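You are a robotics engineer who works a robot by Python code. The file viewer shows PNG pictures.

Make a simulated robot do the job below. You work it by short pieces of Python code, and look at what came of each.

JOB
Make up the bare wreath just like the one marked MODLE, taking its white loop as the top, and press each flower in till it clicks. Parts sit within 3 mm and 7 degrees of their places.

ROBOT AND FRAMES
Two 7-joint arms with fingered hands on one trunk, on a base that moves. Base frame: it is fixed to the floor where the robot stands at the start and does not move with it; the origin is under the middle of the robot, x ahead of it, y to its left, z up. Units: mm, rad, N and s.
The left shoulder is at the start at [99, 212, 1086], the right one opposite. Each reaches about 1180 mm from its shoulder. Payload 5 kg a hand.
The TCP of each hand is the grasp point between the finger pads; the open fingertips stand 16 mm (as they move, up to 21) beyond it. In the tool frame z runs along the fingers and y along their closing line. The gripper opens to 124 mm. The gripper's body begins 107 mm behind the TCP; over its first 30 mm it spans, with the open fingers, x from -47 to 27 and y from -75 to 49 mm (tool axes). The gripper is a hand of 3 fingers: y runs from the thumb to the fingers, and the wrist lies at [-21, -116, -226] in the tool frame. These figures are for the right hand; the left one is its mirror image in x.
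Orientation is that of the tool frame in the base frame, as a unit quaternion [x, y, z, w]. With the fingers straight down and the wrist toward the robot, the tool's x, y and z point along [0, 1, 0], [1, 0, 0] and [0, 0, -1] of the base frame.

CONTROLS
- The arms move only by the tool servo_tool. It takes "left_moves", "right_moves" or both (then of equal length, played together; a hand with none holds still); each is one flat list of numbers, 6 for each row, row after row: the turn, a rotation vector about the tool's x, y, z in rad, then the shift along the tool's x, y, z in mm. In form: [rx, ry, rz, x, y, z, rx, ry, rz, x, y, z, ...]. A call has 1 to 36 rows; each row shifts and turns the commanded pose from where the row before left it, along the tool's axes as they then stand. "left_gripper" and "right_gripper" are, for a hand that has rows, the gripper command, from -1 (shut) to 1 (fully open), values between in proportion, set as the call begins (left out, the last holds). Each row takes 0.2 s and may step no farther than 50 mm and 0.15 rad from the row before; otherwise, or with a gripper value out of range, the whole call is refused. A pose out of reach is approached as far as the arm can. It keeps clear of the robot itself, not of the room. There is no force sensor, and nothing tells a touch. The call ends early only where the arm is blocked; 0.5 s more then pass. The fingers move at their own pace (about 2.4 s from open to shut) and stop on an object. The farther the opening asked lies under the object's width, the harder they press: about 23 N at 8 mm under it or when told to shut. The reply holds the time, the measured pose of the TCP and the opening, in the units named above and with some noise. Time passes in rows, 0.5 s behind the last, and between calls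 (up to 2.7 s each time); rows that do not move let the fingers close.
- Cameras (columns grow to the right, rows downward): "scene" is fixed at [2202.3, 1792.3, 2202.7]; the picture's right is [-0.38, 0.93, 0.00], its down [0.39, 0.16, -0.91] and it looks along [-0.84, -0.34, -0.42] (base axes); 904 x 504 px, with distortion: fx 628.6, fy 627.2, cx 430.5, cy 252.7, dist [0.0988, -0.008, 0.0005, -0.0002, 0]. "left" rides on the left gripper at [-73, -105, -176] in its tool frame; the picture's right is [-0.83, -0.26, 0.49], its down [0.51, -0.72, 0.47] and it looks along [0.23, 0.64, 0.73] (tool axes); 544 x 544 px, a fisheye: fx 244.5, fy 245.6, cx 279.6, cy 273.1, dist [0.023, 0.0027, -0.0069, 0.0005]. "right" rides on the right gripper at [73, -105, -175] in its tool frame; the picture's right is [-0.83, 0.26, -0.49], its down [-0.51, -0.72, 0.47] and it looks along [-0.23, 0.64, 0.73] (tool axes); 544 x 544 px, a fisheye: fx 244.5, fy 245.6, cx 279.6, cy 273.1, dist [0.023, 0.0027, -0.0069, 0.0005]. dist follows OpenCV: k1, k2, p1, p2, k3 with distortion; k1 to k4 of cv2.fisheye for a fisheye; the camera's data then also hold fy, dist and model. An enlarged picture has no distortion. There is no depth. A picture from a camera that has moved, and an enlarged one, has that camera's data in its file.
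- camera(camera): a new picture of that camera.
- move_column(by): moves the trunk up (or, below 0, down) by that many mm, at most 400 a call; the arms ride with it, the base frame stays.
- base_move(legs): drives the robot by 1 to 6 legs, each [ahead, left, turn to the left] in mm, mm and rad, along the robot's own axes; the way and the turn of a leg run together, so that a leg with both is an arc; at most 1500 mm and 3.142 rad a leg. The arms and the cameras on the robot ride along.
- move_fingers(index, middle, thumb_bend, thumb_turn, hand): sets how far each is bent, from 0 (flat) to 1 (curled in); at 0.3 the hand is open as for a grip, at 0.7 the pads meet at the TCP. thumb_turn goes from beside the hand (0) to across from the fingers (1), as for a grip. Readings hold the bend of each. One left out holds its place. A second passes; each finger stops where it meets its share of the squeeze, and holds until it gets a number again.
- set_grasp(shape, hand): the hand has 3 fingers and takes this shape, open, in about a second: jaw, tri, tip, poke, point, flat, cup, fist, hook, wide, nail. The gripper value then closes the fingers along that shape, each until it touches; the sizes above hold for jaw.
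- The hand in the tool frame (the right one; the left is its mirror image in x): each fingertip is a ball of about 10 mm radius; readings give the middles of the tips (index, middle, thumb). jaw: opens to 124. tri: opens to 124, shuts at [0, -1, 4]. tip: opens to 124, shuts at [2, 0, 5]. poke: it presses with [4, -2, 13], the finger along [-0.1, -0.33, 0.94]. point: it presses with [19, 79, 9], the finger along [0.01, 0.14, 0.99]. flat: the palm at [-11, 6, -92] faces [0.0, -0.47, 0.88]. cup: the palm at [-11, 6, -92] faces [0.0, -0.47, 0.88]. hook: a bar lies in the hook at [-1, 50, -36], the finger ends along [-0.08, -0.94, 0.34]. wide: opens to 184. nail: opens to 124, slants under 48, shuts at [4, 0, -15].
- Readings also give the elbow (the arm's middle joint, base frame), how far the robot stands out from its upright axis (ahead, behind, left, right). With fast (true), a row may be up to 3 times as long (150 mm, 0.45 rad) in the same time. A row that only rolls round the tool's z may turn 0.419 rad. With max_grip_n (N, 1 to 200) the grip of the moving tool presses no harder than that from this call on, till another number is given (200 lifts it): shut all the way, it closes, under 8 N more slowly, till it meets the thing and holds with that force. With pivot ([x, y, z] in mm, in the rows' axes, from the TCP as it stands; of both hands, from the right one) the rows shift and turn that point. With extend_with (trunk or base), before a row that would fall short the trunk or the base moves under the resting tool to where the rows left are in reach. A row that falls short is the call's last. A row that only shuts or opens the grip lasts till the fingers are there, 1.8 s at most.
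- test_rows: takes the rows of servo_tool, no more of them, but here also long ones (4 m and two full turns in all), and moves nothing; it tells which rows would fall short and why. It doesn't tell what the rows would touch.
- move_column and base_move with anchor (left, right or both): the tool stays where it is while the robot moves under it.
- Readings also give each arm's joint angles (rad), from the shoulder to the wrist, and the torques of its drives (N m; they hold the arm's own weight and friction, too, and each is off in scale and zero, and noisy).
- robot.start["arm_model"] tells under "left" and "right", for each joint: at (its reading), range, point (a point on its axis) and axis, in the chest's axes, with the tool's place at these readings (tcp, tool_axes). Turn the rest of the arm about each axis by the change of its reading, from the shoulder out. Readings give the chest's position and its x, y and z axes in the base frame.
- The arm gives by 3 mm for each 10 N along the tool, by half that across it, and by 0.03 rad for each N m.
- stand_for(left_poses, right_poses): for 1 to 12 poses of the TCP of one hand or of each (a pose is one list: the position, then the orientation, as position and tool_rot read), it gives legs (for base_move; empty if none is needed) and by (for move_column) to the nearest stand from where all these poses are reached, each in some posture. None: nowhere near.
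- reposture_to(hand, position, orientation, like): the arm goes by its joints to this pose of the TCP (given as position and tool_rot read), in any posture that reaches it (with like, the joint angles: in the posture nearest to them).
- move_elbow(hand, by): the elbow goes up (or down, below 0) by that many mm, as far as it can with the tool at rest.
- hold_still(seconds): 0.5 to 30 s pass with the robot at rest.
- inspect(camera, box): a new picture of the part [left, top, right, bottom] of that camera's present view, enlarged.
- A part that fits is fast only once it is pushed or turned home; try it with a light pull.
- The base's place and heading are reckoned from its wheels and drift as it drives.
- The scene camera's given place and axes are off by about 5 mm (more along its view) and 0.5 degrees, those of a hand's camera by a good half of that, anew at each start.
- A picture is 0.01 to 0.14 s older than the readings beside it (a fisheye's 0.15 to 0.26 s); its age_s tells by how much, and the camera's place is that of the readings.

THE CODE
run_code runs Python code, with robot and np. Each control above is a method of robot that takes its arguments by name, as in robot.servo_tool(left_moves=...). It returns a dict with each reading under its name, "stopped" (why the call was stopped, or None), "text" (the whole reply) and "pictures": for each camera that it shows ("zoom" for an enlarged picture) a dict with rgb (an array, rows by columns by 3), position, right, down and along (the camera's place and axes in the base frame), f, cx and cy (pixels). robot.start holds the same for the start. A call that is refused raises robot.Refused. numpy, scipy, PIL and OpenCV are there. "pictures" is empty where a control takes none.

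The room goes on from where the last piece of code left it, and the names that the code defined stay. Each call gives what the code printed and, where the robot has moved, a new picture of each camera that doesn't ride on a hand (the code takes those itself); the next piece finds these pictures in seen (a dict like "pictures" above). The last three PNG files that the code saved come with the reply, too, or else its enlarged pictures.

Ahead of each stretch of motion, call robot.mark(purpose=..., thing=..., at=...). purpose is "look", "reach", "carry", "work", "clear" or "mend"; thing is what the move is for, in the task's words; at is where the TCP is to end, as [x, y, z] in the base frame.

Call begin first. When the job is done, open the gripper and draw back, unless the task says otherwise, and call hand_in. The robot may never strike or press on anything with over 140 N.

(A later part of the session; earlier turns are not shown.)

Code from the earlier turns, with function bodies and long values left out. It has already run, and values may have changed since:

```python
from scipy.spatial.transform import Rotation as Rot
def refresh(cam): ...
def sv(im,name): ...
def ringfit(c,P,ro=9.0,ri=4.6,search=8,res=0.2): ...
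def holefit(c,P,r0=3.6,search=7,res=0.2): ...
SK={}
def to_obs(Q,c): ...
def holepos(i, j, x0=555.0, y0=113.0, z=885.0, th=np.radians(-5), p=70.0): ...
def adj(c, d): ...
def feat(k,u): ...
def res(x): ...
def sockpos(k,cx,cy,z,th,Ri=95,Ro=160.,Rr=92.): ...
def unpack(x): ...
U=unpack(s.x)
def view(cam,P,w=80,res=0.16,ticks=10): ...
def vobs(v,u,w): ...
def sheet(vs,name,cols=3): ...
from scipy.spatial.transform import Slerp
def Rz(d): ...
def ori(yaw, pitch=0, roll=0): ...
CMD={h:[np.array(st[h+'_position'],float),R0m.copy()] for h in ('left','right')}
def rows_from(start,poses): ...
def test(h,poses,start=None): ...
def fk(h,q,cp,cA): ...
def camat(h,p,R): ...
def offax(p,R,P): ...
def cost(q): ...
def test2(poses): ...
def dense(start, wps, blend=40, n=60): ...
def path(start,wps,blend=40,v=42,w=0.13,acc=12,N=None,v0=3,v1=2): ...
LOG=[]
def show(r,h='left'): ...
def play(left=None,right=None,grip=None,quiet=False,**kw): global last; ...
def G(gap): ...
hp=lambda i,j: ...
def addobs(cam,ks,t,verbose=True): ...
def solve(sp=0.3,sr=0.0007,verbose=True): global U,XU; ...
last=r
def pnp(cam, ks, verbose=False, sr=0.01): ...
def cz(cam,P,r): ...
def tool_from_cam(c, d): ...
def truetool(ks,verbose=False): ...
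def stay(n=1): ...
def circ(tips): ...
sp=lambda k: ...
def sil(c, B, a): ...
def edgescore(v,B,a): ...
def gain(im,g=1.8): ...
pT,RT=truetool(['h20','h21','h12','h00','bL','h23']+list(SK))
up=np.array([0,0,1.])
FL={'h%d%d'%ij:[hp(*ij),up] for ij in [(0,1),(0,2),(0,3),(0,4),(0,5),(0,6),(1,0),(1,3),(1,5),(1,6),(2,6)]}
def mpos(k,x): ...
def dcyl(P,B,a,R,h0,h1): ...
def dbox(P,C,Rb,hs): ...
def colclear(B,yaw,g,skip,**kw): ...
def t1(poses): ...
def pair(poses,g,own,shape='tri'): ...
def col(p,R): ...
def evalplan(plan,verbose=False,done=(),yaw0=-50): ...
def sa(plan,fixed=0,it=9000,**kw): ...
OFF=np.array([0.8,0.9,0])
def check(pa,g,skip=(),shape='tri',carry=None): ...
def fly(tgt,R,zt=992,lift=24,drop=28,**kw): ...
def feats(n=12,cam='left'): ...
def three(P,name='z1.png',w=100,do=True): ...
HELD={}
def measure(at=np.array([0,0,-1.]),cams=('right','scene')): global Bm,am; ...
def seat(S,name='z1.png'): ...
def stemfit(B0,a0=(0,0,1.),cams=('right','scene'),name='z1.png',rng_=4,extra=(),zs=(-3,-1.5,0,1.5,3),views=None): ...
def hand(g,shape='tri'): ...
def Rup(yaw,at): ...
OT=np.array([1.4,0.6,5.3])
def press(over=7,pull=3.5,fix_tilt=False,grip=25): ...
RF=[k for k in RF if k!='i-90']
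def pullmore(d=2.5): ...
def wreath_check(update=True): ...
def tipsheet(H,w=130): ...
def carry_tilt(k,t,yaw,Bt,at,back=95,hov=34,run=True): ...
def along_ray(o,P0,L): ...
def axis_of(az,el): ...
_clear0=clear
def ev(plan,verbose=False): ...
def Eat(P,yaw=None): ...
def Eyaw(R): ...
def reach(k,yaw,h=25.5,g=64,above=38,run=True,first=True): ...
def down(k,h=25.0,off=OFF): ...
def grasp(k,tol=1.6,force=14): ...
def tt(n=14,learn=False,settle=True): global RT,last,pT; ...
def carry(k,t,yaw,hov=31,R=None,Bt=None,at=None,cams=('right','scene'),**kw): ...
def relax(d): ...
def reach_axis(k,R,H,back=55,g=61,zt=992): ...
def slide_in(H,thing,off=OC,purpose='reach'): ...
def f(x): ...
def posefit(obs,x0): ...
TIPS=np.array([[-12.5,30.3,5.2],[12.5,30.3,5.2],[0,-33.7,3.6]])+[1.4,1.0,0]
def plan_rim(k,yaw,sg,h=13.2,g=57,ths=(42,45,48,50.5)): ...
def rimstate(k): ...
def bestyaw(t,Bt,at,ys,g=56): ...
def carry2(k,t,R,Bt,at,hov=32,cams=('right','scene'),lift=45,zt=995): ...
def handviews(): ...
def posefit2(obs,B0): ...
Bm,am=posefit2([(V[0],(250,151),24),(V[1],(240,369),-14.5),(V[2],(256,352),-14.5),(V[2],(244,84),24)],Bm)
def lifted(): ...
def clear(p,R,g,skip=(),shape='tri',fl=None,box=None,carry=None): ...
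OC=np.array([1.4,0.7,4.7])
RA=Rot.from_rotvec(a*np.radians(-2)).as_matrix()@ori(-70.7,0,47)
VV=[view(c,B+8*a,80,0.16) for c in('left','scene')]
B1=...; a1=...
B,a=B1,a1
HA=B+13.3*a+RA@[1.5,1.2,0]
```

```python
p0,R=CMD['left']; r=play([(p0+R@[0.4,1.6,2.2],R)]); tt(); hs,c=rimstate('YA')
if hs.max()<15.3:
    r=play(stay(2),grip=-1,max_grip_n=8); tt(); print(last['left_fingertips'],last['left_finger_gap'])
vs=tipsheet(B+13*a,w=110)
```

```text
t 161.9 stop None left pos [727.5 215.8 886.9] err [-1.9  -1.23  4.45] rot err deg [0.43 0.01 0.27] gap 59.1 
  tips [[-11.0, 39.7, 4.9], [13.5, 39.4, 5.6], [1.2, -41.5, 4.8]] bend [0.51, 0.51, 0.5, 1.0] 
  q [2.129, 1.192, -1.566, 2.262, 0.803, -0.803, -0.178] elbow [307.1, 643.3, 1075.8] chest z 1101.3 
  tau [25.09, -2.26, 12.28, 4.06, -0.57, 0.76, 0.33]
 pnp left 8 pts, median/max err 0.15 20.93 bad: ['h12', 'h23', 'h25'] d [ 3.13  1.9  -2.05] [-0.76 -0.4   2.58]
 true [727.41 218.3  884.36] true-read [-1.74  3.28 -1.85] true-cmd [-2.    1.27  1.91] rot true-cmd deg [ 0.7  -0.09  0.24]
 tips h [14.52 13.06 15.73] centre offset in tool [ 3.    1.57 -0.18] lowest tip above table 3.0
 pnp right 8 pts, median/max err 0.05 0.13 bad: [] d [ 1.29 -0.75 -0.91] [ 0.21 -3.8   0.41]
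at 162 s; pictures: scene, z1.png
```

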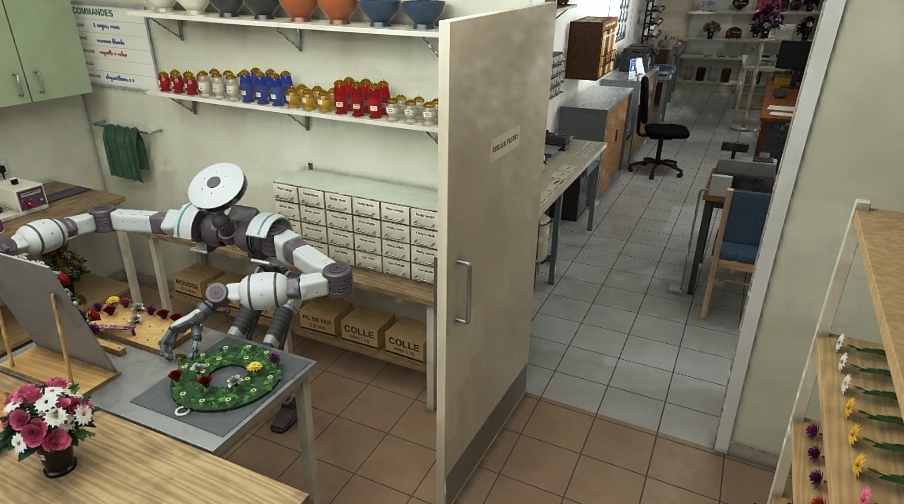

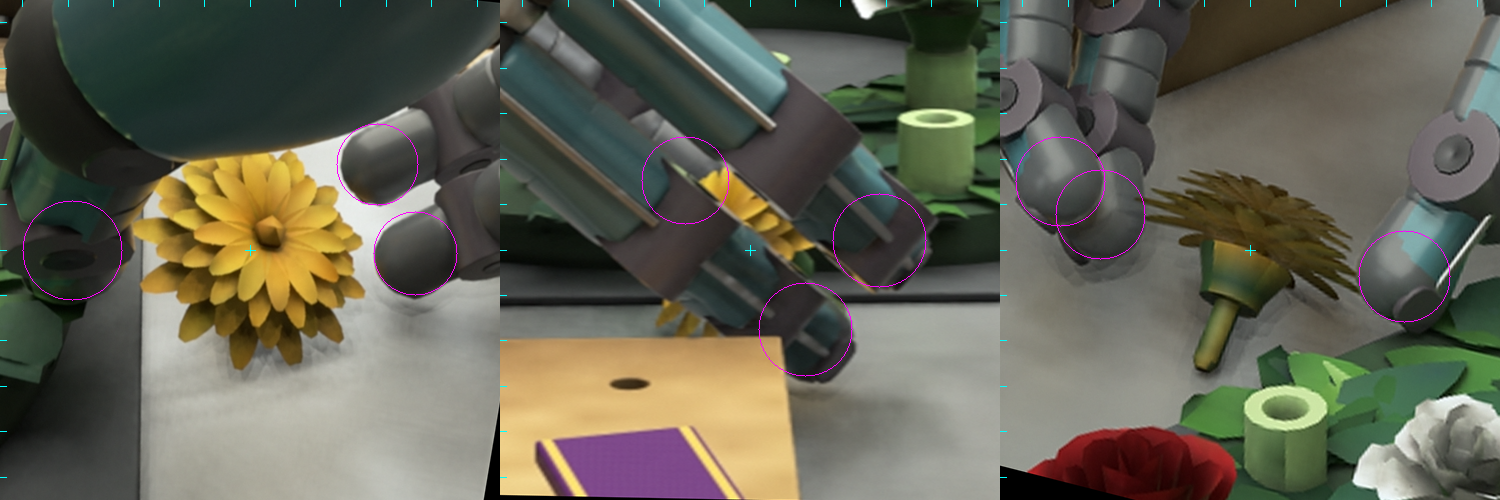

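```python
import inspect as _ins
names=[k for k,v in list(globals().items()) if callable(v) and getattr(v,'__module__',None) in (None,'__main__',globals().get('__name__')) and not k.startswith('_')]
print(FL.keys()); print(FL['YA']); print(CMD['left']); print(OFF, last['left_fingertips'], last['left_joint torques'])
refresh('left','right','scene') if False else None
```

```text
dict_keys(['h01', 'h02', 'h03', 'h04', 'h05', 'h06', 'h10', 'h13', 'h15', 'h16', 'h26', 'Y2', 'W5', 'i0', 'o-135', 'i-60', 'i60', 'YA', 'o45', 'i-120'])
[array([739.98, 223.84, 870.74]), array([-0.73, -0.26,  0.63])]
[array([729.4 , 217.03, 882.45]), array([[ 0.65,  0.31,  0.69],
       [ 0.19, -0.95,  0.24],
       [ 0.73, -0.03, -0.68]])]
[0.8 0.9 0. ] [[-11.0, 39.7, 4.9], [13.5, 39.4, 5.6], [1.2, -41.5, 4.8]] [26.52, -0.22, 12.79, 3.75, -0.32, 1.07, 0.46]
at 162 s; pictures: none, as the robot has not moved
```

```python
tt(settle=False)
B,a=FL['YA']
print(pT,(B-pT)@RT,a@RT)
vs=tipsheet(B+14*a,w=130)
```

```text
 pnp left 6 pts, median/max err 0.03 0.10 bad: [] d [ 2.85  2.56 -2.07] [1.44 1.33 2.78]
 true [727.54 218.46 884.28] true-read [-1.6   3.44 -1.93] true-cmd [-1.86  1.43  1.83] rot true-cmd deg [0.71 0.02 0.13]
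[727.54 218.46 884.28] [-0.79 -0.7  19.12] [-0.06 -0.   -1.  ]
 pnp right 8 pts, median/max err 0.05 0.13 bad: [] d [ 1.28 -0.78 -0.9 ] [ 0.19 -3.81  0.4 ]
at 162 s; pictures: z1.png
```

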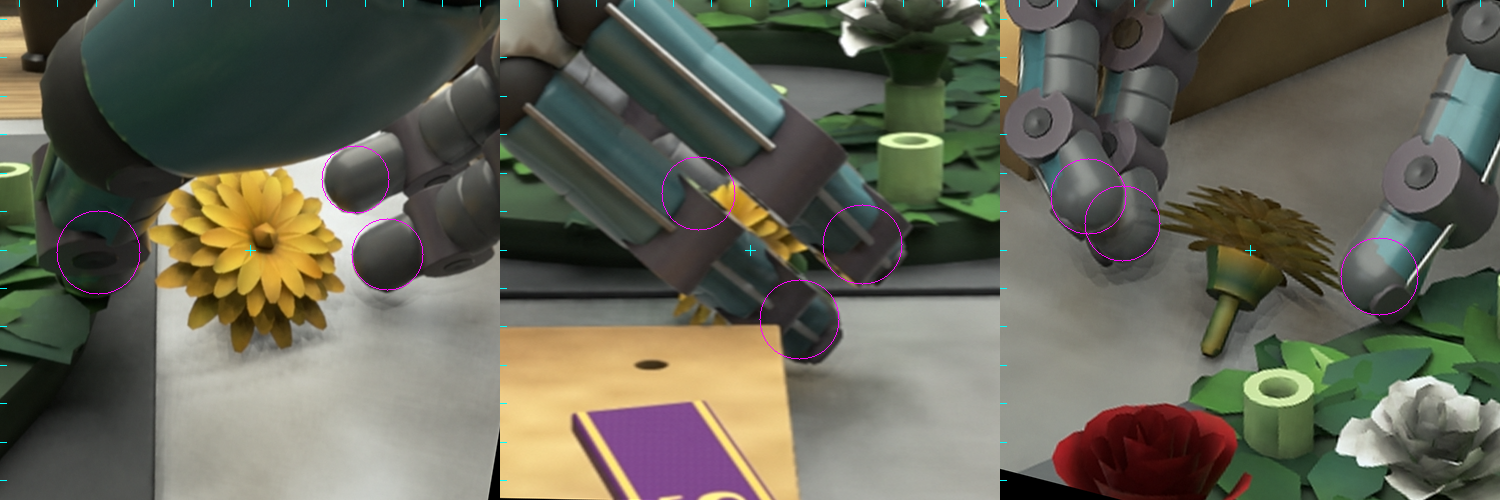

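```python
robot.mark(purpose='mend',thing='yellow flower',at=(CMD['left'][0]+[0,0,0.8]).tolist())
p0,R=CMD['left']
r=play([(p0+[0,0,0.8],R)]*2,grip=-1,max_grip_n=8); tt()
B,a=FL['YA']
print((B-pT)@RT,a@RT)
vs=tipsheet(B+14*a,w=130)
```

```text
t 163.9 stop None left pos [729.2 216.2 885.8] err [-0.2  -0.83  2.55] rot err deg [0.14 0.12 0.02] gap 41.5 
  tips [[-11.9, 28.5, 5.0], [11.8, 25.3, 4.7], [1.9, -36.6, 3.1]] bend [0.57, 0.6, 0.56, 1.0] 
  q [2.128, 1.194, -1.564, 2.258, 0.805, -0.794, -0.18] elbow [307.6, 642.5, 1072.9] chest z 1101.3 
  tau [28.77, -0.63, 12.86, 3.64, -0.83, 0.93, 0.03]
 pnp left 8 pts, median/max err 0.04 0.11 bad: [] d [2.77 2.53 0.3 ] [0.95 0.79 4.1 ]
 true [728.76 218.76 883.42] true-read [ 0.5   2.54 -2.53] true-cmd [-0.64  1.72  0.17] rot true-cmd deg [0.36 0.06 0.04]
[-0.96 -0.93 17.62] [-0.06  0.   -1.  ]
 pnp right 8 pts, median/max err 0.05 0.13 bad: [] d [ 1.22 -0.78 -0.94] [ 0.11 -3.75  0.38]
at 164 s; pictures: scene, z1.png
```

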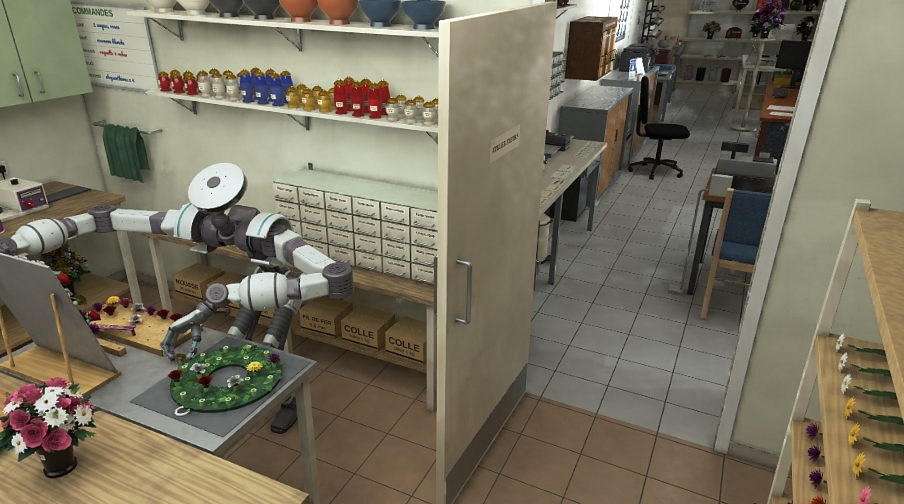

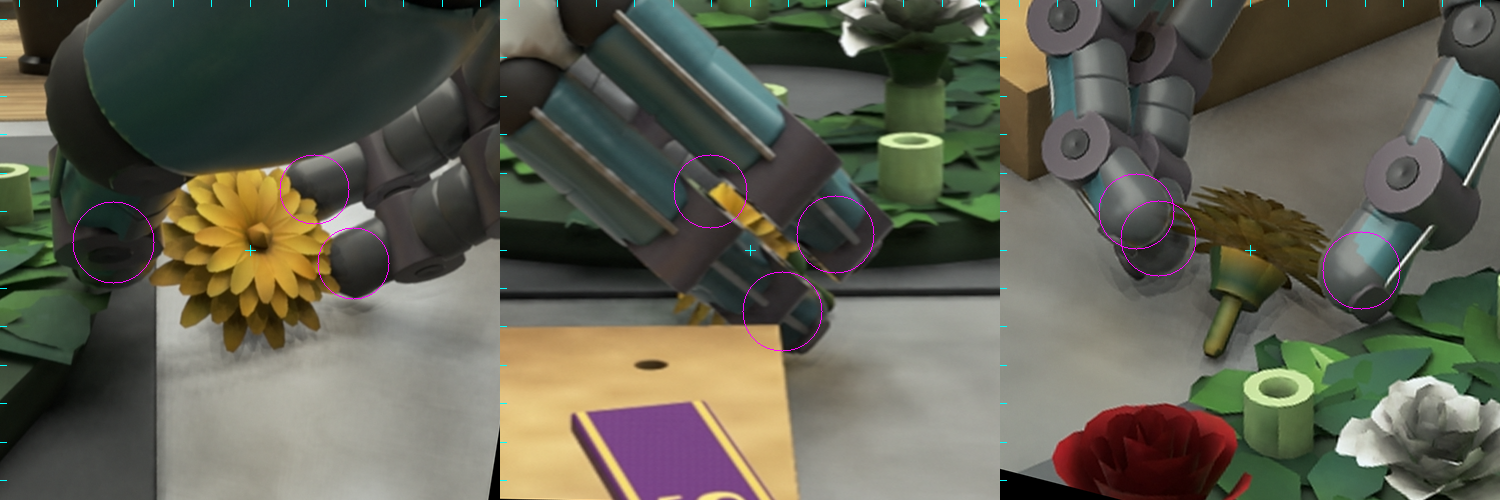

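```python
Bt=(B-pT)@RT; at=a@RT
print(Bt,at)
keep=FL.pop('YA')
bestyaw('i120',Bt,at,[-90,-80,-70,-60,-50,-30,0,32])
bestyaw('o75',Bt,at,[-90,-80,-70,-60,-50,-30,0,32])
FL['YA']=keep
print(sp('i120'),sp('o75'))
```

```text
[-0.96 -0.93 17.62] [-0.06  0.   -1.  ]
i120 [(-90, (50.2, 'i60')), (-80, (43.0, 'i60')), (-70, (36.0, 'i60')), (-60, (26.5, 'i60')), (-50, (16.6, 'i60')), (-30, (1.5, 'i60')), (0, (0.8, 'i60')), (32, (14.4, 'i60'))]
o75 [(-90, (-10.0, 'i60')), (-80, (-6.3, 'i60')), (-70, (-0.4, 'i60')), (-60, (6.7, 'i60')), (-50, (14.4, 'i60')), (-30, (17.4, 'o45')), (0, (-10.0, 'o45')), (32, (-11.7, 'o45'))]
[700.18 366.76 890.84] [782.35 286.92 890.84]
at 164 s; pictures: none, as the robot has not moved
```

```python
keep=FL.pop('YA')
R2=ori(-101,0,44); B2=FL['Y2'][0]; p2=B2+[0,0,14]-R2@OT
Bt2=(B2-p2)@R2; at2=up@R2; print(Bt2,at2)
print('Y2 pick',[clear(p2-R2[:,2]*s,R2,66,('Y2',),'tip')[:2] for s in (0,20,40,58,80)])
FL0=dict(FL)
def tiltscan(t,ys):
    return [(y,min(clear(sp(t)+[0,0,dz]-Rup(y,at2)@Bt2,Rup(y,at2),58,('table','wreath',t),'tip') for dz in (0,10,20))[:2], clear(sp(t)-Rup(y,at2)@Bt2,Rup(y,at2),58,('table',t),'tip')[:2]) for y in ys]
ys=[-120,-110,-100,-90,-80,-70,-60,-50,-40]
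FL['o75']=[sp('o75'),up]; print('i120 now',tiltscan('i120',ys)); FL.pop('o75')
FL['i120']=[sp('i120'),up]; print('o75 now',tiltscan('o75',ys)); FL.pop('i120')
for k in ['o-165','o105','i180','o15','o165','o-45','o135']: FL[k]=[sp(k),up]
FL['o75']=[sp('o75'),up]; print('i120 later',tiltscan('i120',ys)); FL.pop('o75')
FL['i120']=[sp('i120'),up]; print('o75 later',tiltscan('o75',ys)); FL.pop('i120')
FL.clear(); FL.update(FL0); FL['YA']=keep
```

```text
[-8.33  0.6  15.37] [ 0.69  0.   -0.72]
Y2 pick [(12.2, 'ebase'), (14.7, 'model'), (19.3, 'model'), (30.0, 'model'), (40.4, 'model')]
i120 now [(-120, (40.2, 'o-135'), (21.4, 'foam')), (-110, (59.4, 'i60'), (21.4, 'foam')), (-100, (63.2, 'o75'), (16.1, 'sock o105')), (-90, (57.0, 'o75'), (12.9, 'sock o105')), (-80, (49.5, 'o75'), (11.5, 'sock o105')), (-70, (40.1, 'o75'), (12.6, 'sock o105')), (-60, (31.6, 'o75'), (16.8, 'sock o105')), (-50, (24.9, 'o75'), (12.4, 'sock i90')), (-40, (20.9, 'o75'), (7.6, 'sock i90'))]
o75 now [(-120, (-15.6, 'i60'), (-15.6, 'i60')), (-110, (-14.0, 'i60'), (-14.0, 'i60')), (-100, (-8.6, 'i60'), (-8.6, 'i60')), (-90, (-1.0, 'i60'), (-1.0, 'i60')), (-80, (3.5, 'i60'), (3.5, 'i60')), (-70, (9.1, 'i60'), (9.1, 'i60')), (-60, (15.5, 'i60'), (15.5, 'i60')), (-50, (22.3, 'i60'), (21.5, 'foam')), (-40, (29.2, 'i60'), (21.5, 'foam'))]
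i120 later [(-120, (-11.3, 'o135'), (-11.3, 'o135')), (-110, (-2.4, 'o135'), (-2.4, 'o135')), (-100, (-8.8, 'o105'), (-8.8, 'o105')), (-90, (-17.5, 'o105'), (-17.5, 'o105')), (-80, (-21.9, 'o105'), (-21.9, 'o105')), (-70, (-18.3, 'o105'), (-18.3, 'o105')), (-60, (-11.3, 'o105'), (-11.3, 'o105')), (-50, (-11.3, 'o105'), (-11.3, 'o105')), (-40, (-2.4, 'o105'), (-2.4, 'o105'))]
o75 later [(-120, (-15.6, 'i60'), (-15.6, 'i60')), (-110, (-14.0, 'i60'), (-14.0, 'i60')), (-100, (-8.6, 'i60'), (-8.6, 'i60')), (-90, (-1.0, 'i60'), (-1.0, 'i60')), (-80, (3.5, 'i60'), (3.5, 'i60')), (-70, (9.1, 'i60'), (9.1, 'i60')), (-60, (4.5, 'o105'), (4.5, 'o105')), (-50, (-1.1, 'o105'), (-1.1, 'o105')), (-40, (-2.8, 'o105'), (-2.8, 'o105'))]
at 164 s; pictures: none, as the robot has not moved
```

```python
keep=FL.pop('YA'); bestyaw('o75',Bt,at,[-50,-46,-42,-38,-34]); FL['YA']=keep
carry2('YA','o75',Rup(-44,at),Bt,at)
```

```text
o75 [(-50, (14.4, 'i60')), (-46, (17.6, 'i60')), (-42, (20.7, 'i60')), (-38, (23.7, 'o45')), (-34, (20.9, 'o45'))]
[(9.0, 'foam'), (23.7, 'foam'), (45.8, 'board'), (71.2, 'sock o105'), (78.9, 'sock o75'), (79.0, 'sock o75'), (76.0, 'sock o75'), (71.1, 'sock o75'), (66.7, 'sock o75'), (62.7, 'sock o75'), (49.4, 'sock o75'), (31.5, 'sock o75'), (19.6, 'sock o75'), (14.3, 'sock o75')]
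t 167.9 stop None left pos [786.  287.7 942.1] err [-0.22 -0.61  2.88] rot err deg [0.03 0.07 0.2 ] gap 39.8 
  tips [[-12.7, 28.6, 5.6], [11.8, 25.3, 4.7], [2.7, -37.0, 4.1]] bend [0.57, 0.6, 0.55, 1.0] 
  q [2.251, 1.089, -1.484, 1.707, 1.768, -1.07, -0.152] elbow [349.4, 620.7, 1106.5] chest z 1101.5 
  tau [38.66, -3.81, 17.76, 3.76, -0.01, 1.37, 0.06]
 pnp left 11 pts, median/max err 0.07 0.17 bad: [] d [-1.39  1.04 -0.71] [0.82 2.62 3.03]
 true [785.94 288.55 940.3 ] true-read [0.21 1.37 0.49] true-cmd [-0.28  0.24  1.08] rot true-cmd deg [ 0.07  0.26 -0.05]
 pnp right 5 pts, median/max err 0.01 0.03 bad: [] d [ 0.79 -0.02  1.07] [-0.98 -1.79  2.86]
 stem: base [780.26 285.89 919.99] tip [779.73 285.92 903.  ] axis [ 0.03 -0.    1.  ] tilt deg [ 1.79 -0.12] scores [1.17, 2.16]
 tip-socket [-2.62 -1.   12.16] in tool [-4.54 -2.17 20.66]
at 168 s; pictures: scene, z1.png
```

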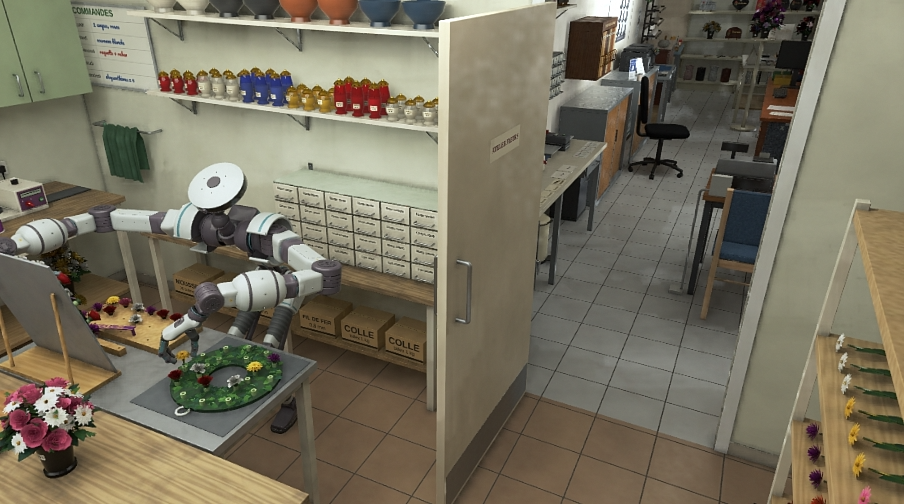

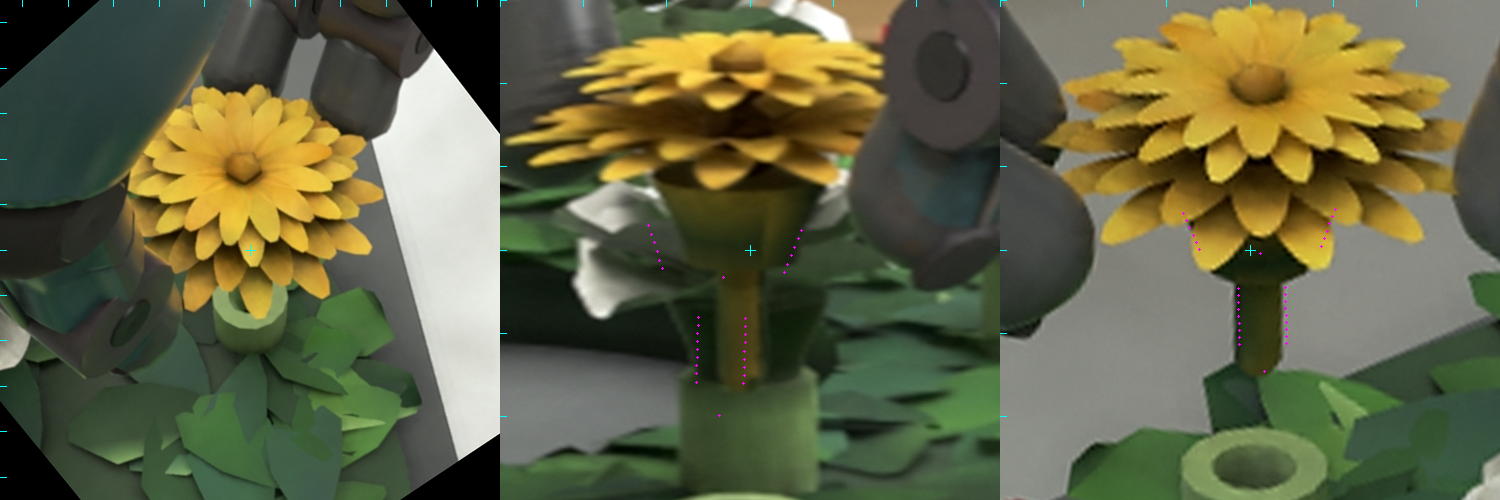

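```python
V=handviews()
Bm,am=posefit2([(V[0],(243,166),24),(V[1],(240,386),-14.5),(V[1],(238,58),24),(V[2],(257,363),-14.5),(V[2],(258,82),24)],Bm)
print((Bm-pT)@RT)
wreath_check()
print(Bm-17*am-sp('o75'))
```

```text
base [782.7  287.98 921.41] tilt deg [-0.25  0.13] res 0.9 tip-socket [ 0.43  1.02 13.57]
[-1.44 -1.87 19.04]
 wreath shift [ 0.01 -0.02] deg 0.004 11 res 0.1
[ 0.41  1.03 13.57]
at 168 s; pictures: 2253_zoom.png, 2254_zoom.png, 2255_zoom.png
```

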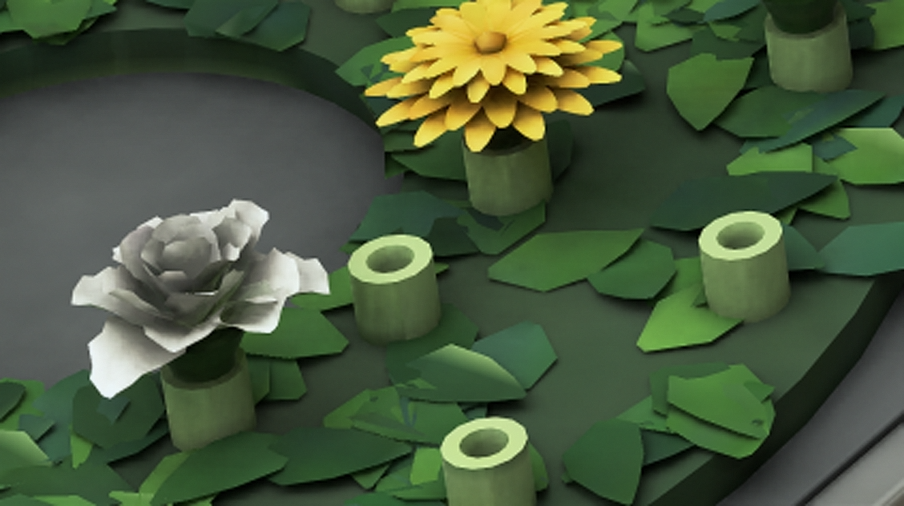

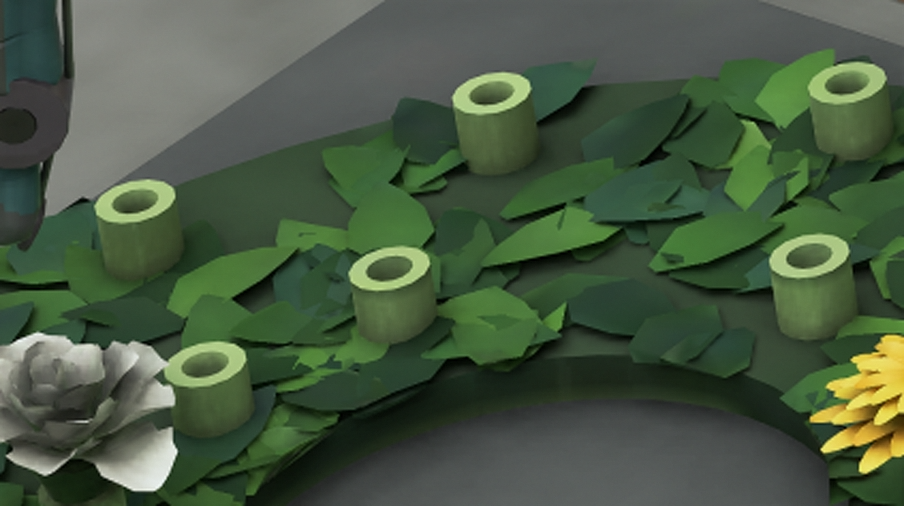

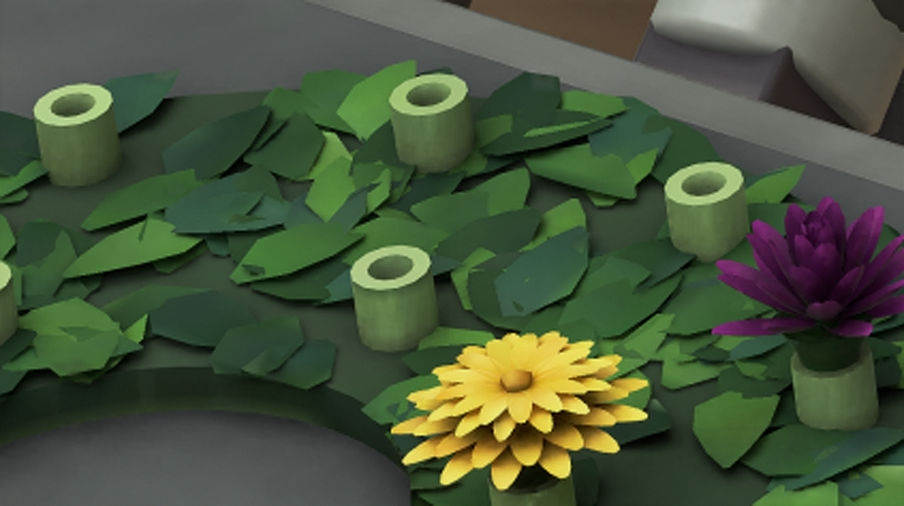

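```python
press(over=6,pull=4,grip=14); lifted(); seat(sp('o75'))
```

```text
t 171.0 stop None left pos [787.2 286.8 913.9] err [ 1.36 -0.46  1.24] rot err deg [-0.21  0.34  0.2 ] gap 39.9 
  tips [[-12.7, 28.6, 5.6], [12.8, 24.1, 4.0], [1.6, -35.9, 3.5]] bend [0.57, 0.61, 0.57, 1.0] 
  q [2.203, 1.093, -1.477, 1.712, 1.747, -1.038, -0.157] elbow [347.0, 619.9, 1093.7] chest z 1101.4 
  tau [40.79, -0.73, 20.1, 3.51, 0.26, 1.66, -0.19]
 pnp left 9 pts, median/max err 0.55 2.14 bad: ['o105', 'i120', 'h20', 'o-15', 'bR'] d [1.24 2.03 1.26] [ 1.44  2.26 -1.71]
 true [785.49 288.12 910.92] true-read [-0.95  0.26 -2.64] true-cmd [-0.35  0.86 -1.74] rot true-cmd deg [-0.24  0.22  0.19]
 hand above its seated height 1.19 dtau [ 1.46  3.32  2.74  0.31  0.29  0.47 -0.26]
 pnp right 5 pts, median/max err 0.01 0.01 bad: [] d [ 0.73 -0.12  1.05] [-1.09 -1.76  2.89]
 sockets risen by [('o105', 2.3), ('i120', 1.8), ('o15', 1.3)]
 pnp right 5 pts, median/max err 0.01 0.01 bad: [] d [ 0.74 -0.09  1.03] [-1.04 -1.75  2.91]
at 171 s; pictures: scene, z1.png
```

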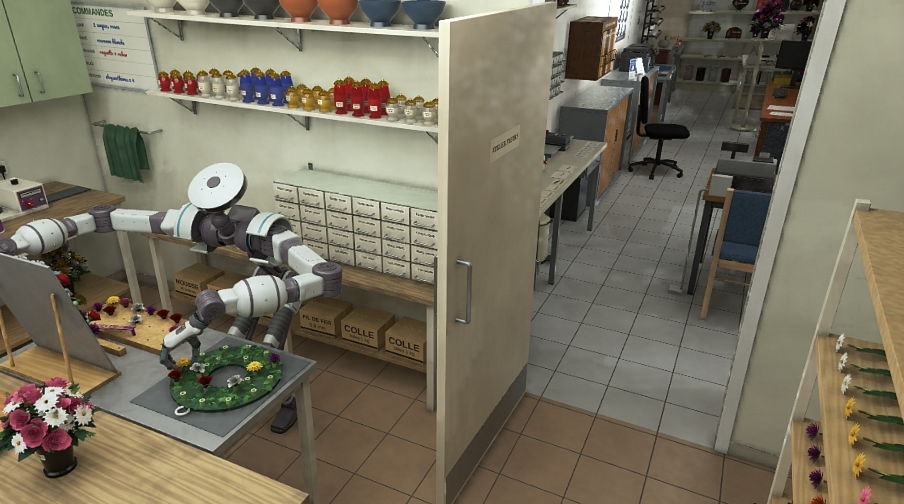

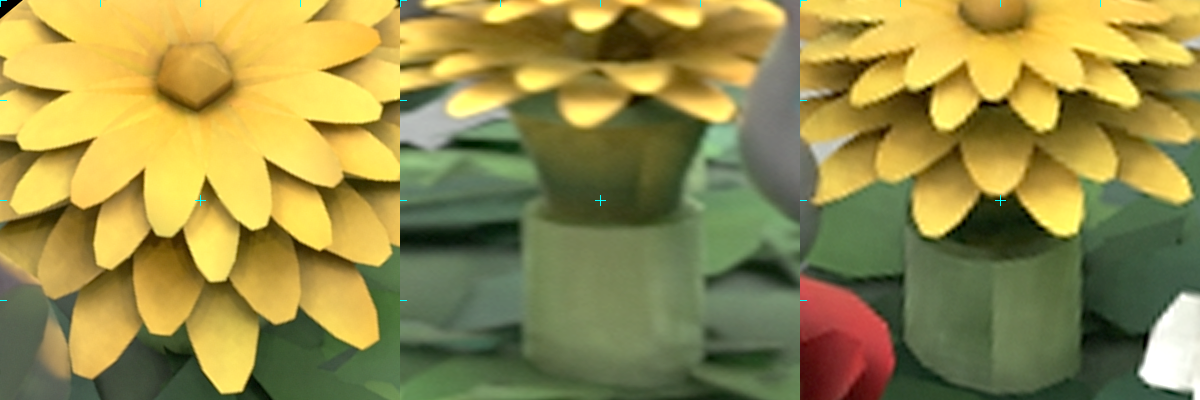

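```python
relax(3.5)
print(OT,OC)
R2=ori(-101,0,44); B2=FL['Y2'][0]; H2=B2+[0,0,14]
print(R2)
for yaw in (-104,-101,-98,-95):
  for ro in (41,44,47):
    Q=ori(yaw,0,ro); p2=H2-Q@OT
    print(yaw,ro,[clear(p2-Q[:,2]*s,Q,64,('Y2',),'tip')[:2] for s in (0,20,40,58)],[clear(p2-Q[:,2]*s,Q,124,(),'tip')[:2] for s in (60,80,100)])
vs=three(B2+[0,0,6],w=80)
```

```text
[1.4 0.6 5.3] [1.4 0.7 4.7]
[[ 0.71 -0.19  0.68]
 [-0.14 -0.98 -0.13]
 [ 0.69  0.   -0.72]]
-104 41 [(11.1, 'ebase'), (11.7, 'model'), (16.2, 'model'), (27.1, 'model')] [(28.6, 'model'), (40.5, 'model'), (50.9, 'model')]
-104 44 [(11.0, 'ebase'), (14.9, 'model'), (19.9, 'model'), (30.9, 'model')] [(32.4, 'model'), (43.9, 'rib'), (49.0, 'rib')]
-104 47 [(10.9, 'ebase'), (18.1, 'model'), (23.6, 'model'), (32.1, 'bar')] [(32.4, 'bar'), (39.2, 'rib'), (43.5, 'rib')]
-101 41 [(12.4, 'ebase'), (11.5, 'model'), (15.6, 'model'), (26.1, 'model')] [(27.6, 'model'), (36.6, 'model'), (47.0, 'model')]
-101 44 [(12.3, 'ebase'), (14.7, 'model'), (19.3, 'model'), (30.0, 'model')] [(31.5, 'model'), (40.4, 'model'), (50.5, 'rib')]
-101 47 [(12.2, 'ebase'), (17.9, 'model'), (23.0, 'model'), (32.6, 'bar')] [(32.8, 'bar'), (41.5, 'rib'), (44.9, 'rib')]
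-98 41 [(13.8, 'ebase'), (11.3, 'model'), (14.9, 'model'), (25.1, 'model')] [(26.5, 'model'), (32.7, 'model'), (43.0, 'model')]
-98 44 [(13.7, 'ebase'), (14.5, 'model'), (18.7, 'model'), (29.1, 'model')] [(30.5, 'model'), (36.5, 'model'), (47.0, 'model')]
-98 47 [(13.7, 'ebase'), (17.8, 'model'), (22.5, 'model'), (33.0, 'model')] [(33.6, 'bar'), (40.3, 'model'), (46.6, 'rib')]
-95 41 [(14.0, 'model'), (11.2, 'model'), (14.4, 'model'), (24.0, 'model')] [(25.4, 'model'), (28.7, 'model'), (38.9, 'model')]
-95 44 [(14.4, 'ebase'), (14.3, 'model'), (18.1, 'model'), (28.1, 'model')] [(29.3, 'model'), (32.6, 'model'), (42.9, 'model')]
-95 47 [(14.4, 'ebase'), (17.6, 'model'), (21.9, 'model'), (32.2, 'model')] [(32.8, 'model'), (36.4, 'model'), (46.8, 'model')]
 pnp right 8 pts, median/max err 0.56 1.25 bad: ['bL', 'h20', 'o135', 'o165'] d [-0.51 -1.31 -1.79] [-3.43  2.44  2.2 ]
at 172 s; pictures: scene, z1.png
```

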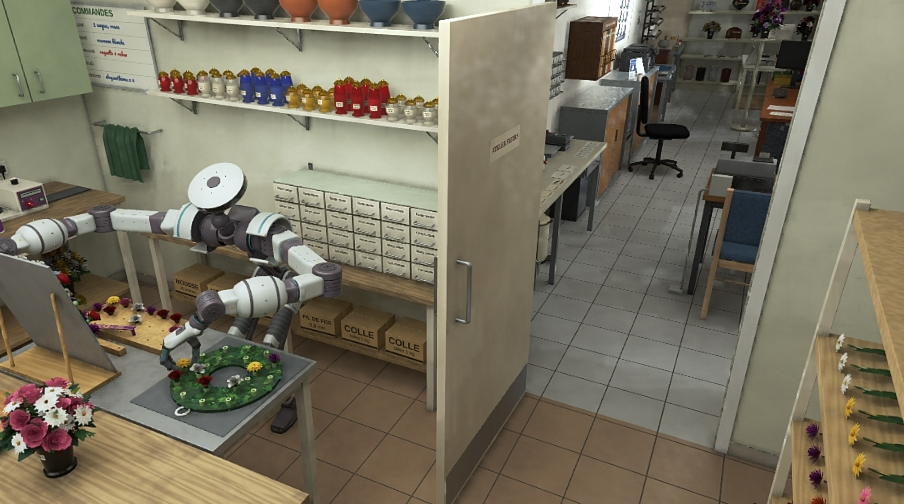

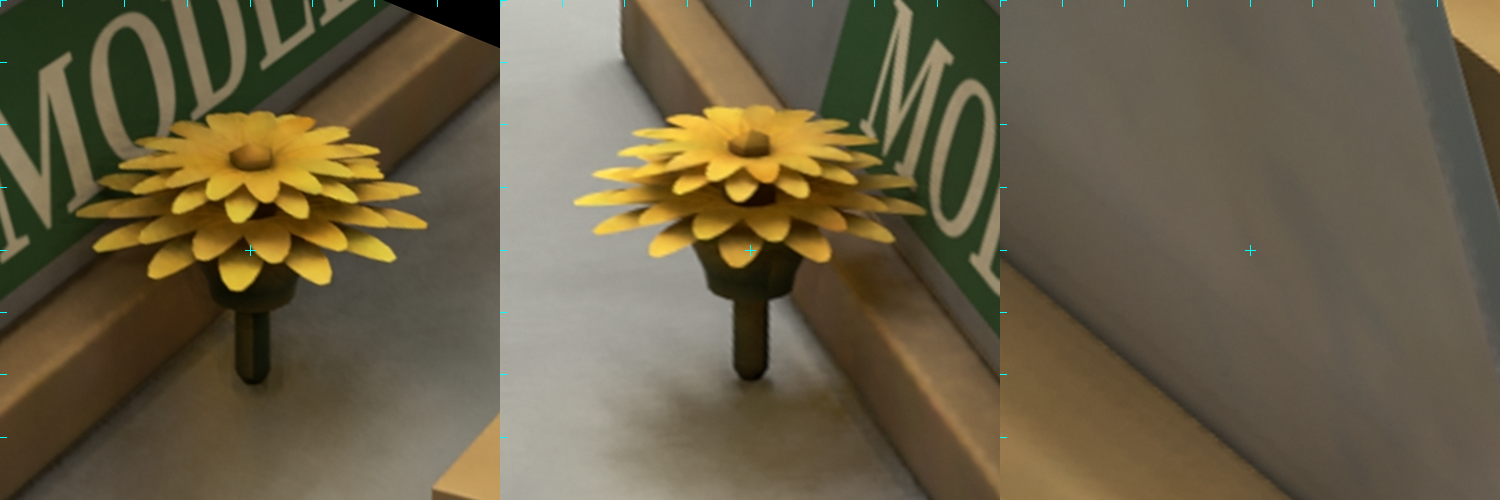

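```python
R2=ori(-99,0,44); H2=B2+[0,0,14]
pre=H2-R2@OT-R2[:,2]*72-Eyaw(R2); p0,R1=CMD['left']
sl=Slerp([0,1],Rot.from_matrix([R1,R2]))
via=pre-R2[:,2]*45+[0,25,18]
pa=path(CMD['left'],[([p0[0],p0[1],990],R1),(via,R2),(pre,R2)],blend=[(990-p0[2]-24,70),(70,45)])
cl=[clear(p+Eyaw(Q),Q,62,('table',))[:2] for p,Q in pa]; print(cl); tx=t1(pa); print(tx, pre, via)
```

```text
[(4.2, 'o75'), (7.0, 'o75'), (29.3, 'o75'), (46.7, 'o75'), (49.7, 'o75'), (54.6, 'o75'), (68.2, 'o75'), (75.6, 'model'), (56.0, 'model'), (47.8, 'model'), (49.5, 'model'), (54.3, 'model'), (52.4, 'model'), (50.5, 'model'), (38.7, 'model'), (28.9, 'model'), (26.7, 'model'), (27.3, 'model')]
every row is in reach [782.66 -65.44 944.4 ] [751.79 -35.55 994.77]
at 172 s; pictures: scene
```

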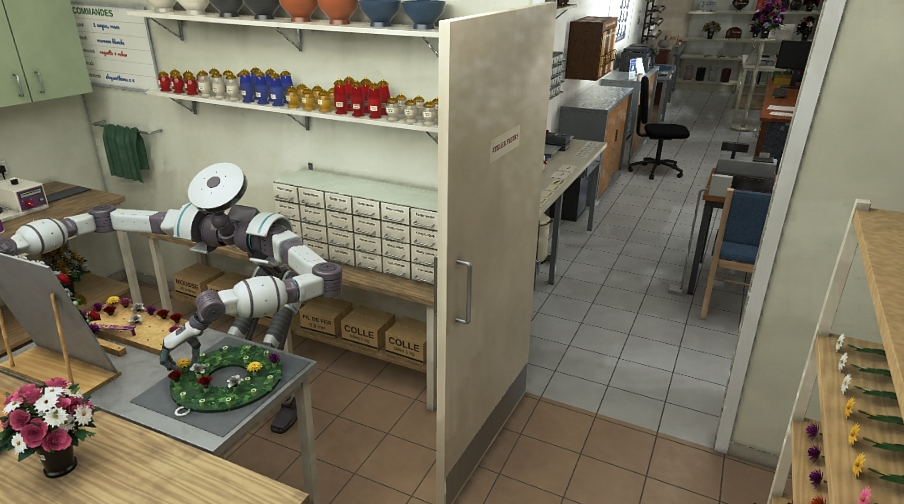

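```python
print([clear(pre+Eyaw(R2),R2,g,(),s)[:2] for g in (64,95,124) for s in ('tri','tip')])
robot.mark(purpose='reach',thing='yellow flower',at=(pre+R2[:,2]*72).tolist())
r=play(stay(1)+pa,grip=G(65.4))
wreath_check(); tt(); print('target in tool',(H2-pT)@RT-OT)
vs=three(B2+[-20,0,40],w=220)
```

```text
[(27.8, 'model'), (37.9, 'model'), (27.4, 'model'), (38.9, 'model'), (24.2, 'model'), (35.4, 'model')]
t 177.1 stop None left pos [783.7 -66.2 947.1] err [ 1.04 -0.76  2.7 ] rot err deg [-0.05  0.29  0.31] gap 65.3 
  tips [[-11.0, 42.6, 5.4], [13.3, 41.6, 4.7], [-0.2, -44.1, 2.8]] bend [0.49, 0.49, 0.49, 1.0] 
  q [2.211, 0.668, -1.506, 1.932, 1.253, -0.728, -0.572] elbow [498.5, 478.8, 1097.6] chest z 1101.2 
  tau [42.05, -1.7, 17.22, 3.22, -0.8, 1.54, 0.16]
 wreath shift [0.84 0.13] deg 0.262 12 res 0.13
 pnp left 8 pts, median/max err 0.04 0.09 bad: [] d [ 2.9   3.42 -1.36] [0.7  0.   2.99]
 true [783.77 -62.59 945.01] true-read [ 1.23  3.79 -2.05] true-cmd [1.11 2.84 0.61] rot true-cmd deg [0.07 0.14 0.15]
target in tool [-2.28  1.68 72.16]
 pnp right 9 pts, median/max err 0.11 0.23 bad: [] d [0.67 0.15 1.15] [-0.57 -1.94  2.38]
at 178 s; pictures: scene, z1.png
```

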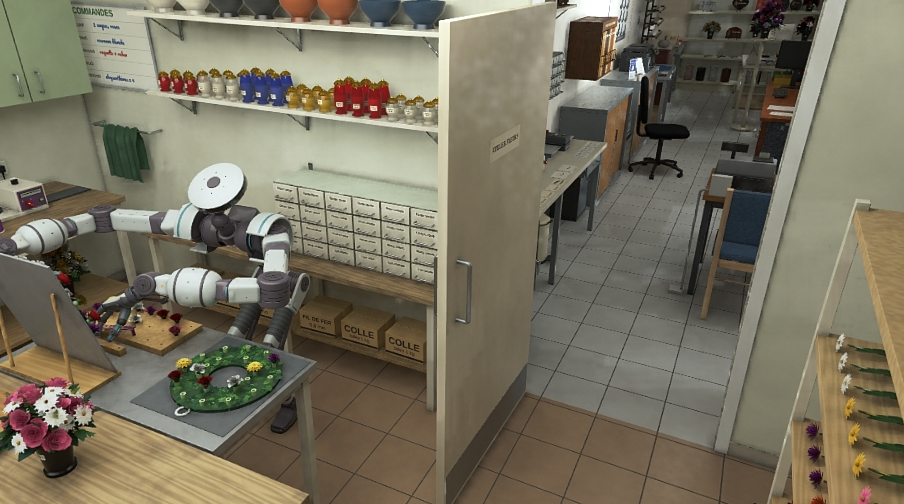

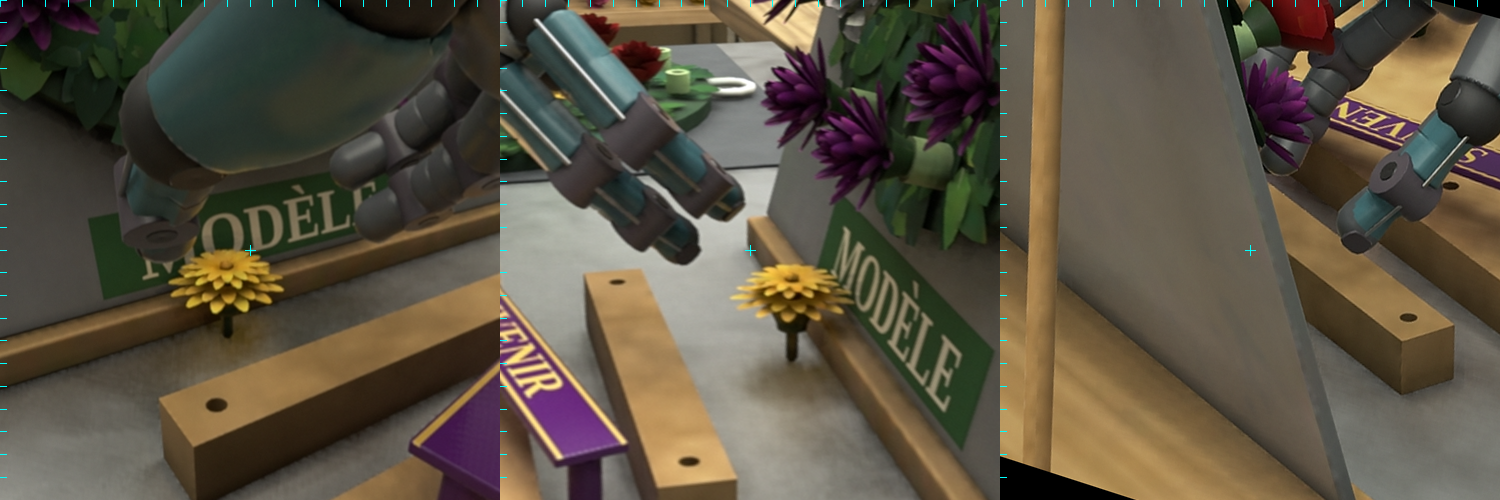

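```python
robot.mark(purpose='reach',thing='yellow flower',at=(pre+R2[:,2]*72).tolist())
last=robot.set_grasp(shape='tip',hand='left'); show(last)
tt(settle=False); pnp('right',[k for k in RF if k not in FL])
V=[view(c,B2+[0,0,5],60,0.12) for c in('left','right')]; sheet(V,'z1.png')
```

```text
t 178.5 stop None left pos [783.2 -66.  947.4] err [ 0.54 -0.56  3.  ] rot err deg [-0.16  0.3   0.26] gap 117.4 
  tips [[0.1, 71.0, 2.9], [12.9, -3.5, -54.3], [0.2, -71.5, 2.2]] bend [0.3, 0.92, 0.34, 0.98] 
  q [2.211, 0.668, -1.506, 1.934, 1.253, -0.728, -0.572] elbow [498.5, 478.8, 1097.6] chest z 1101.2 
  tau [43.54, -1.97, 17.39, 3.84, -0.89, 1.6, -0.05]
 pnp left 8 pts, median/max err 0.05 0.09 bad: [] d [ 2.92  3.4  -1.25] [ 0.67 -0.35  3.37]
 true [783.74 -62.61 945.03] true-read [ 1.31  3.68 -2.03] true-cmd [1.08 2.83 0.63] rot true-cmd deg [0.06 0.11 0.15]
 pnp right 10 pts, median/max err 0.08 0.23 bad: [] d [ 1.   -0.08  1.17] [-1.17 -2.16  2.85]
at 191 s; pictures: scene, z1.png
```

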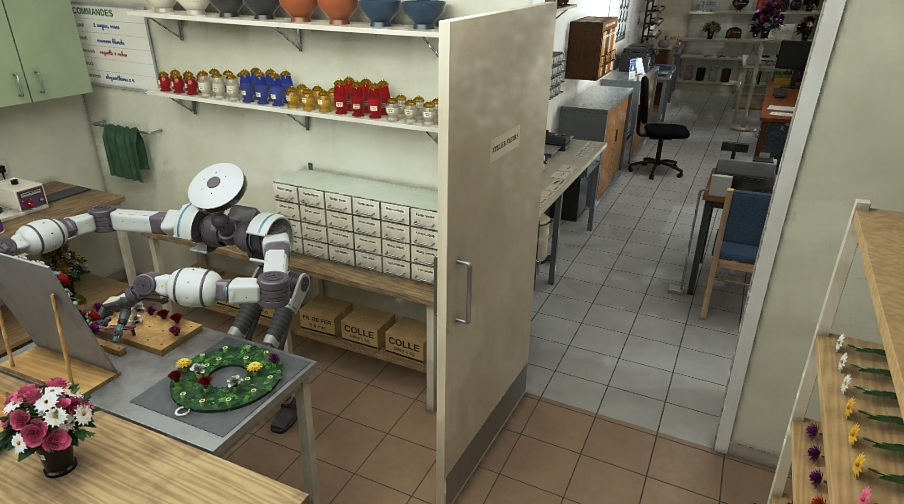

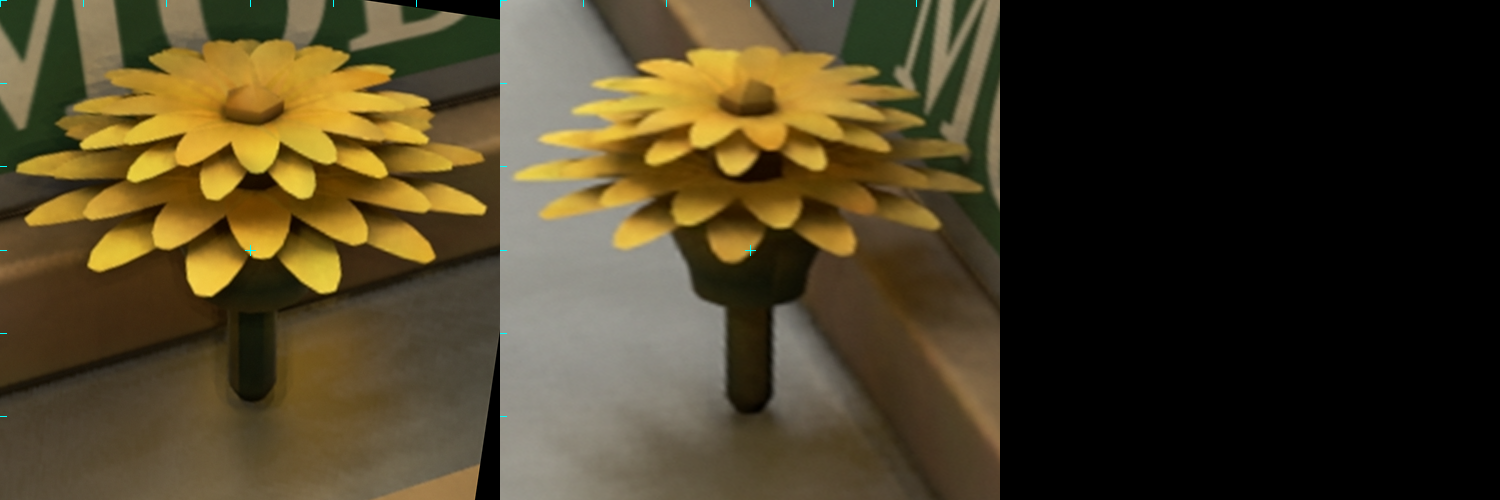

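```python
HELD['t']='i120'
Bq,aq=posefit2([(V[0],(253,101),24),(V[0],(253,394),-14.5),(V[1],(248,96),24),(V[1],(249,408),-14.5)],B2)
print(Bq-B2)
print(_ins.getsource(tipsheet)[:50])
for L_ in LOG:
    t=L_.get('left_fingertips'); 
    if t and t[1][2]<-40: print(L_['time_s'],L_['left_finger_gap'],t,L_['left_bend'])
```

```text
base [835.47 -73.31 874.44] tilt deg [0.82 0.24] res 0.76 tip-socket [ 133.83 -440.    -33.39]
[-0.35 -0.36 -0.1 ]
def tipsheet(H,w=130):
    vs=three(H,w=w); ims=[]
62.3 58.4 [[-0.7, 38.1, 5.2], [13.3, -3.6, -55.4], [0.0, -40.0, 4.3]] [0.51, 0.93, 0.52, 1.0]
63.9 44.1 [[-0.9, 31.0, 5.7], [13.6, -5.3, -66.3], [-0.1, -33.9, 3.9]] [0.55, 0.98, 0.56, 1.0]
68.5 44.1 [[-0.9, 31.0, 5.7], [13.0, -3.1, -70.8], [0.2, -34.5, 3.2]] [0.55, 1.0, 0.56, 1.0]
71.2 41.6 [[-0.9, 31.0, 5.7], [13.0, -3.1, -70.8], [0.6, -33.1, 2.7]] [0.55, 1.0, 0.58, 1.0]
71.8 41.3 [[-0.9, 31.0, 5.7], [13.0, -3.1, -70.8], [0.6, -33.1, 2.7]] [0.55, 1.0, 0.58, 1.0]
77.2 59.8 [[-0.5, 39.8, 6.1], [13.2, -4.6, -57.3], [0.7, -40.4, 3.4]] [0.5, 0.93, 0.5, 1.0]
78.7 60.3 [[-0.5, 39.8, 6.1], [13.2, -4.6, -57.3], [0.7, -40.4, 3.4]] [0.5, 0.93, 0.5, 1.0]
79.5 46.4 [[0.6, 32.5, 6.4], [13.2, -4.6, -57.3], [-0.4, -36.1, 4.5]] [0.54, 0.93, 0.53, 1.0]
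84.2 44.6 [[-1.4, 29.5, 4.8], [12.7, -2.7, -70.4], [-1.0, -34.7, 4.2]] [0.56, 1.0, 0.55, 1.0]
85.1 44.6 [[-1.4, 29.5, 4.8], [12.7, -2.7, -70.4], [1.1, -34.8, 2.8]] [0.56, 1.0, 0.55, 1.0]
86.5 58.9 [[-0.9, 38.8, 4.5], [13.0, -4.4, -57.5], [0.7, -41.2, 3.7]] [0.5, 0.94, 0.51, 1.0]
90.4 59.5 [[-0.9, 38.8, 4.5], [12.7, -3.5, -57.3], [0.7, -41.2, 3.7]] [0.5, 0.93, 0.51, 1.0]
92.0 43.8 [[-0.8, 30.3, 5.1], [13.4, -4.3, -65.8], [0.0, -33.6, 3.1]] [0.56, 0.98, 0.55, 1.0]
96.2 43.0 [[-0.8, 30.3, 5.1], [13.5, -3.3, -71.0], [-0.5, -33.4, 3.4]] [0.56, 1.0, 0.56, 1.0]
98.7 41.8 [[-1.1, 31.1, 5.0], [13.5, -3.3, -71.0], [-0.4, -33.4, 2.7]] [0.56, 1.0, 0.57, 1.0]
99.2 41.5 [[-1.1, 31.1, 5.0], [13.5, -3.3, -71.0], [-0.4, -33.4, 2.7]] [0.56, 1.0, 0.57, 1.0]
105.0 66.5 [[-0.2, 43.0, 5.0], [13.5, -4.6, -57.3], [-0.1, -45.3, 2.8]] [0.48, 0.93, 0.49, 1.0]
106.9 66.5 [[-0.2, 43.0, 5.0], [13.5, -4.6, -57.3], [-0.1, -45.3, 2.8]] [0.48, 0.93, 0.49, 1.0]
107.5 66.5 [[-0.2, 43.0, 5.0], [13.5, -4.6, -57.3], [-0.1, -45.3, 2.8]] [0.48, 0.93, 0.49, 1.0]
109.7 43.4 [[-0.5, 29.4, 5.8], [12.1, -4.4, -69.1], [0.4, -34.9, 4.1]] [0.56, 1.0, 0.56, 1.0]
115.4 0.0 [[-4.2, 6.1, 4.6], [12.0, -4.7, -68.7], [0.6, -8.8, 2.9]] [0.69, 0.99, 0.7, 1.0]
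at 191 s; pictures: none, as the robot has not moved
```

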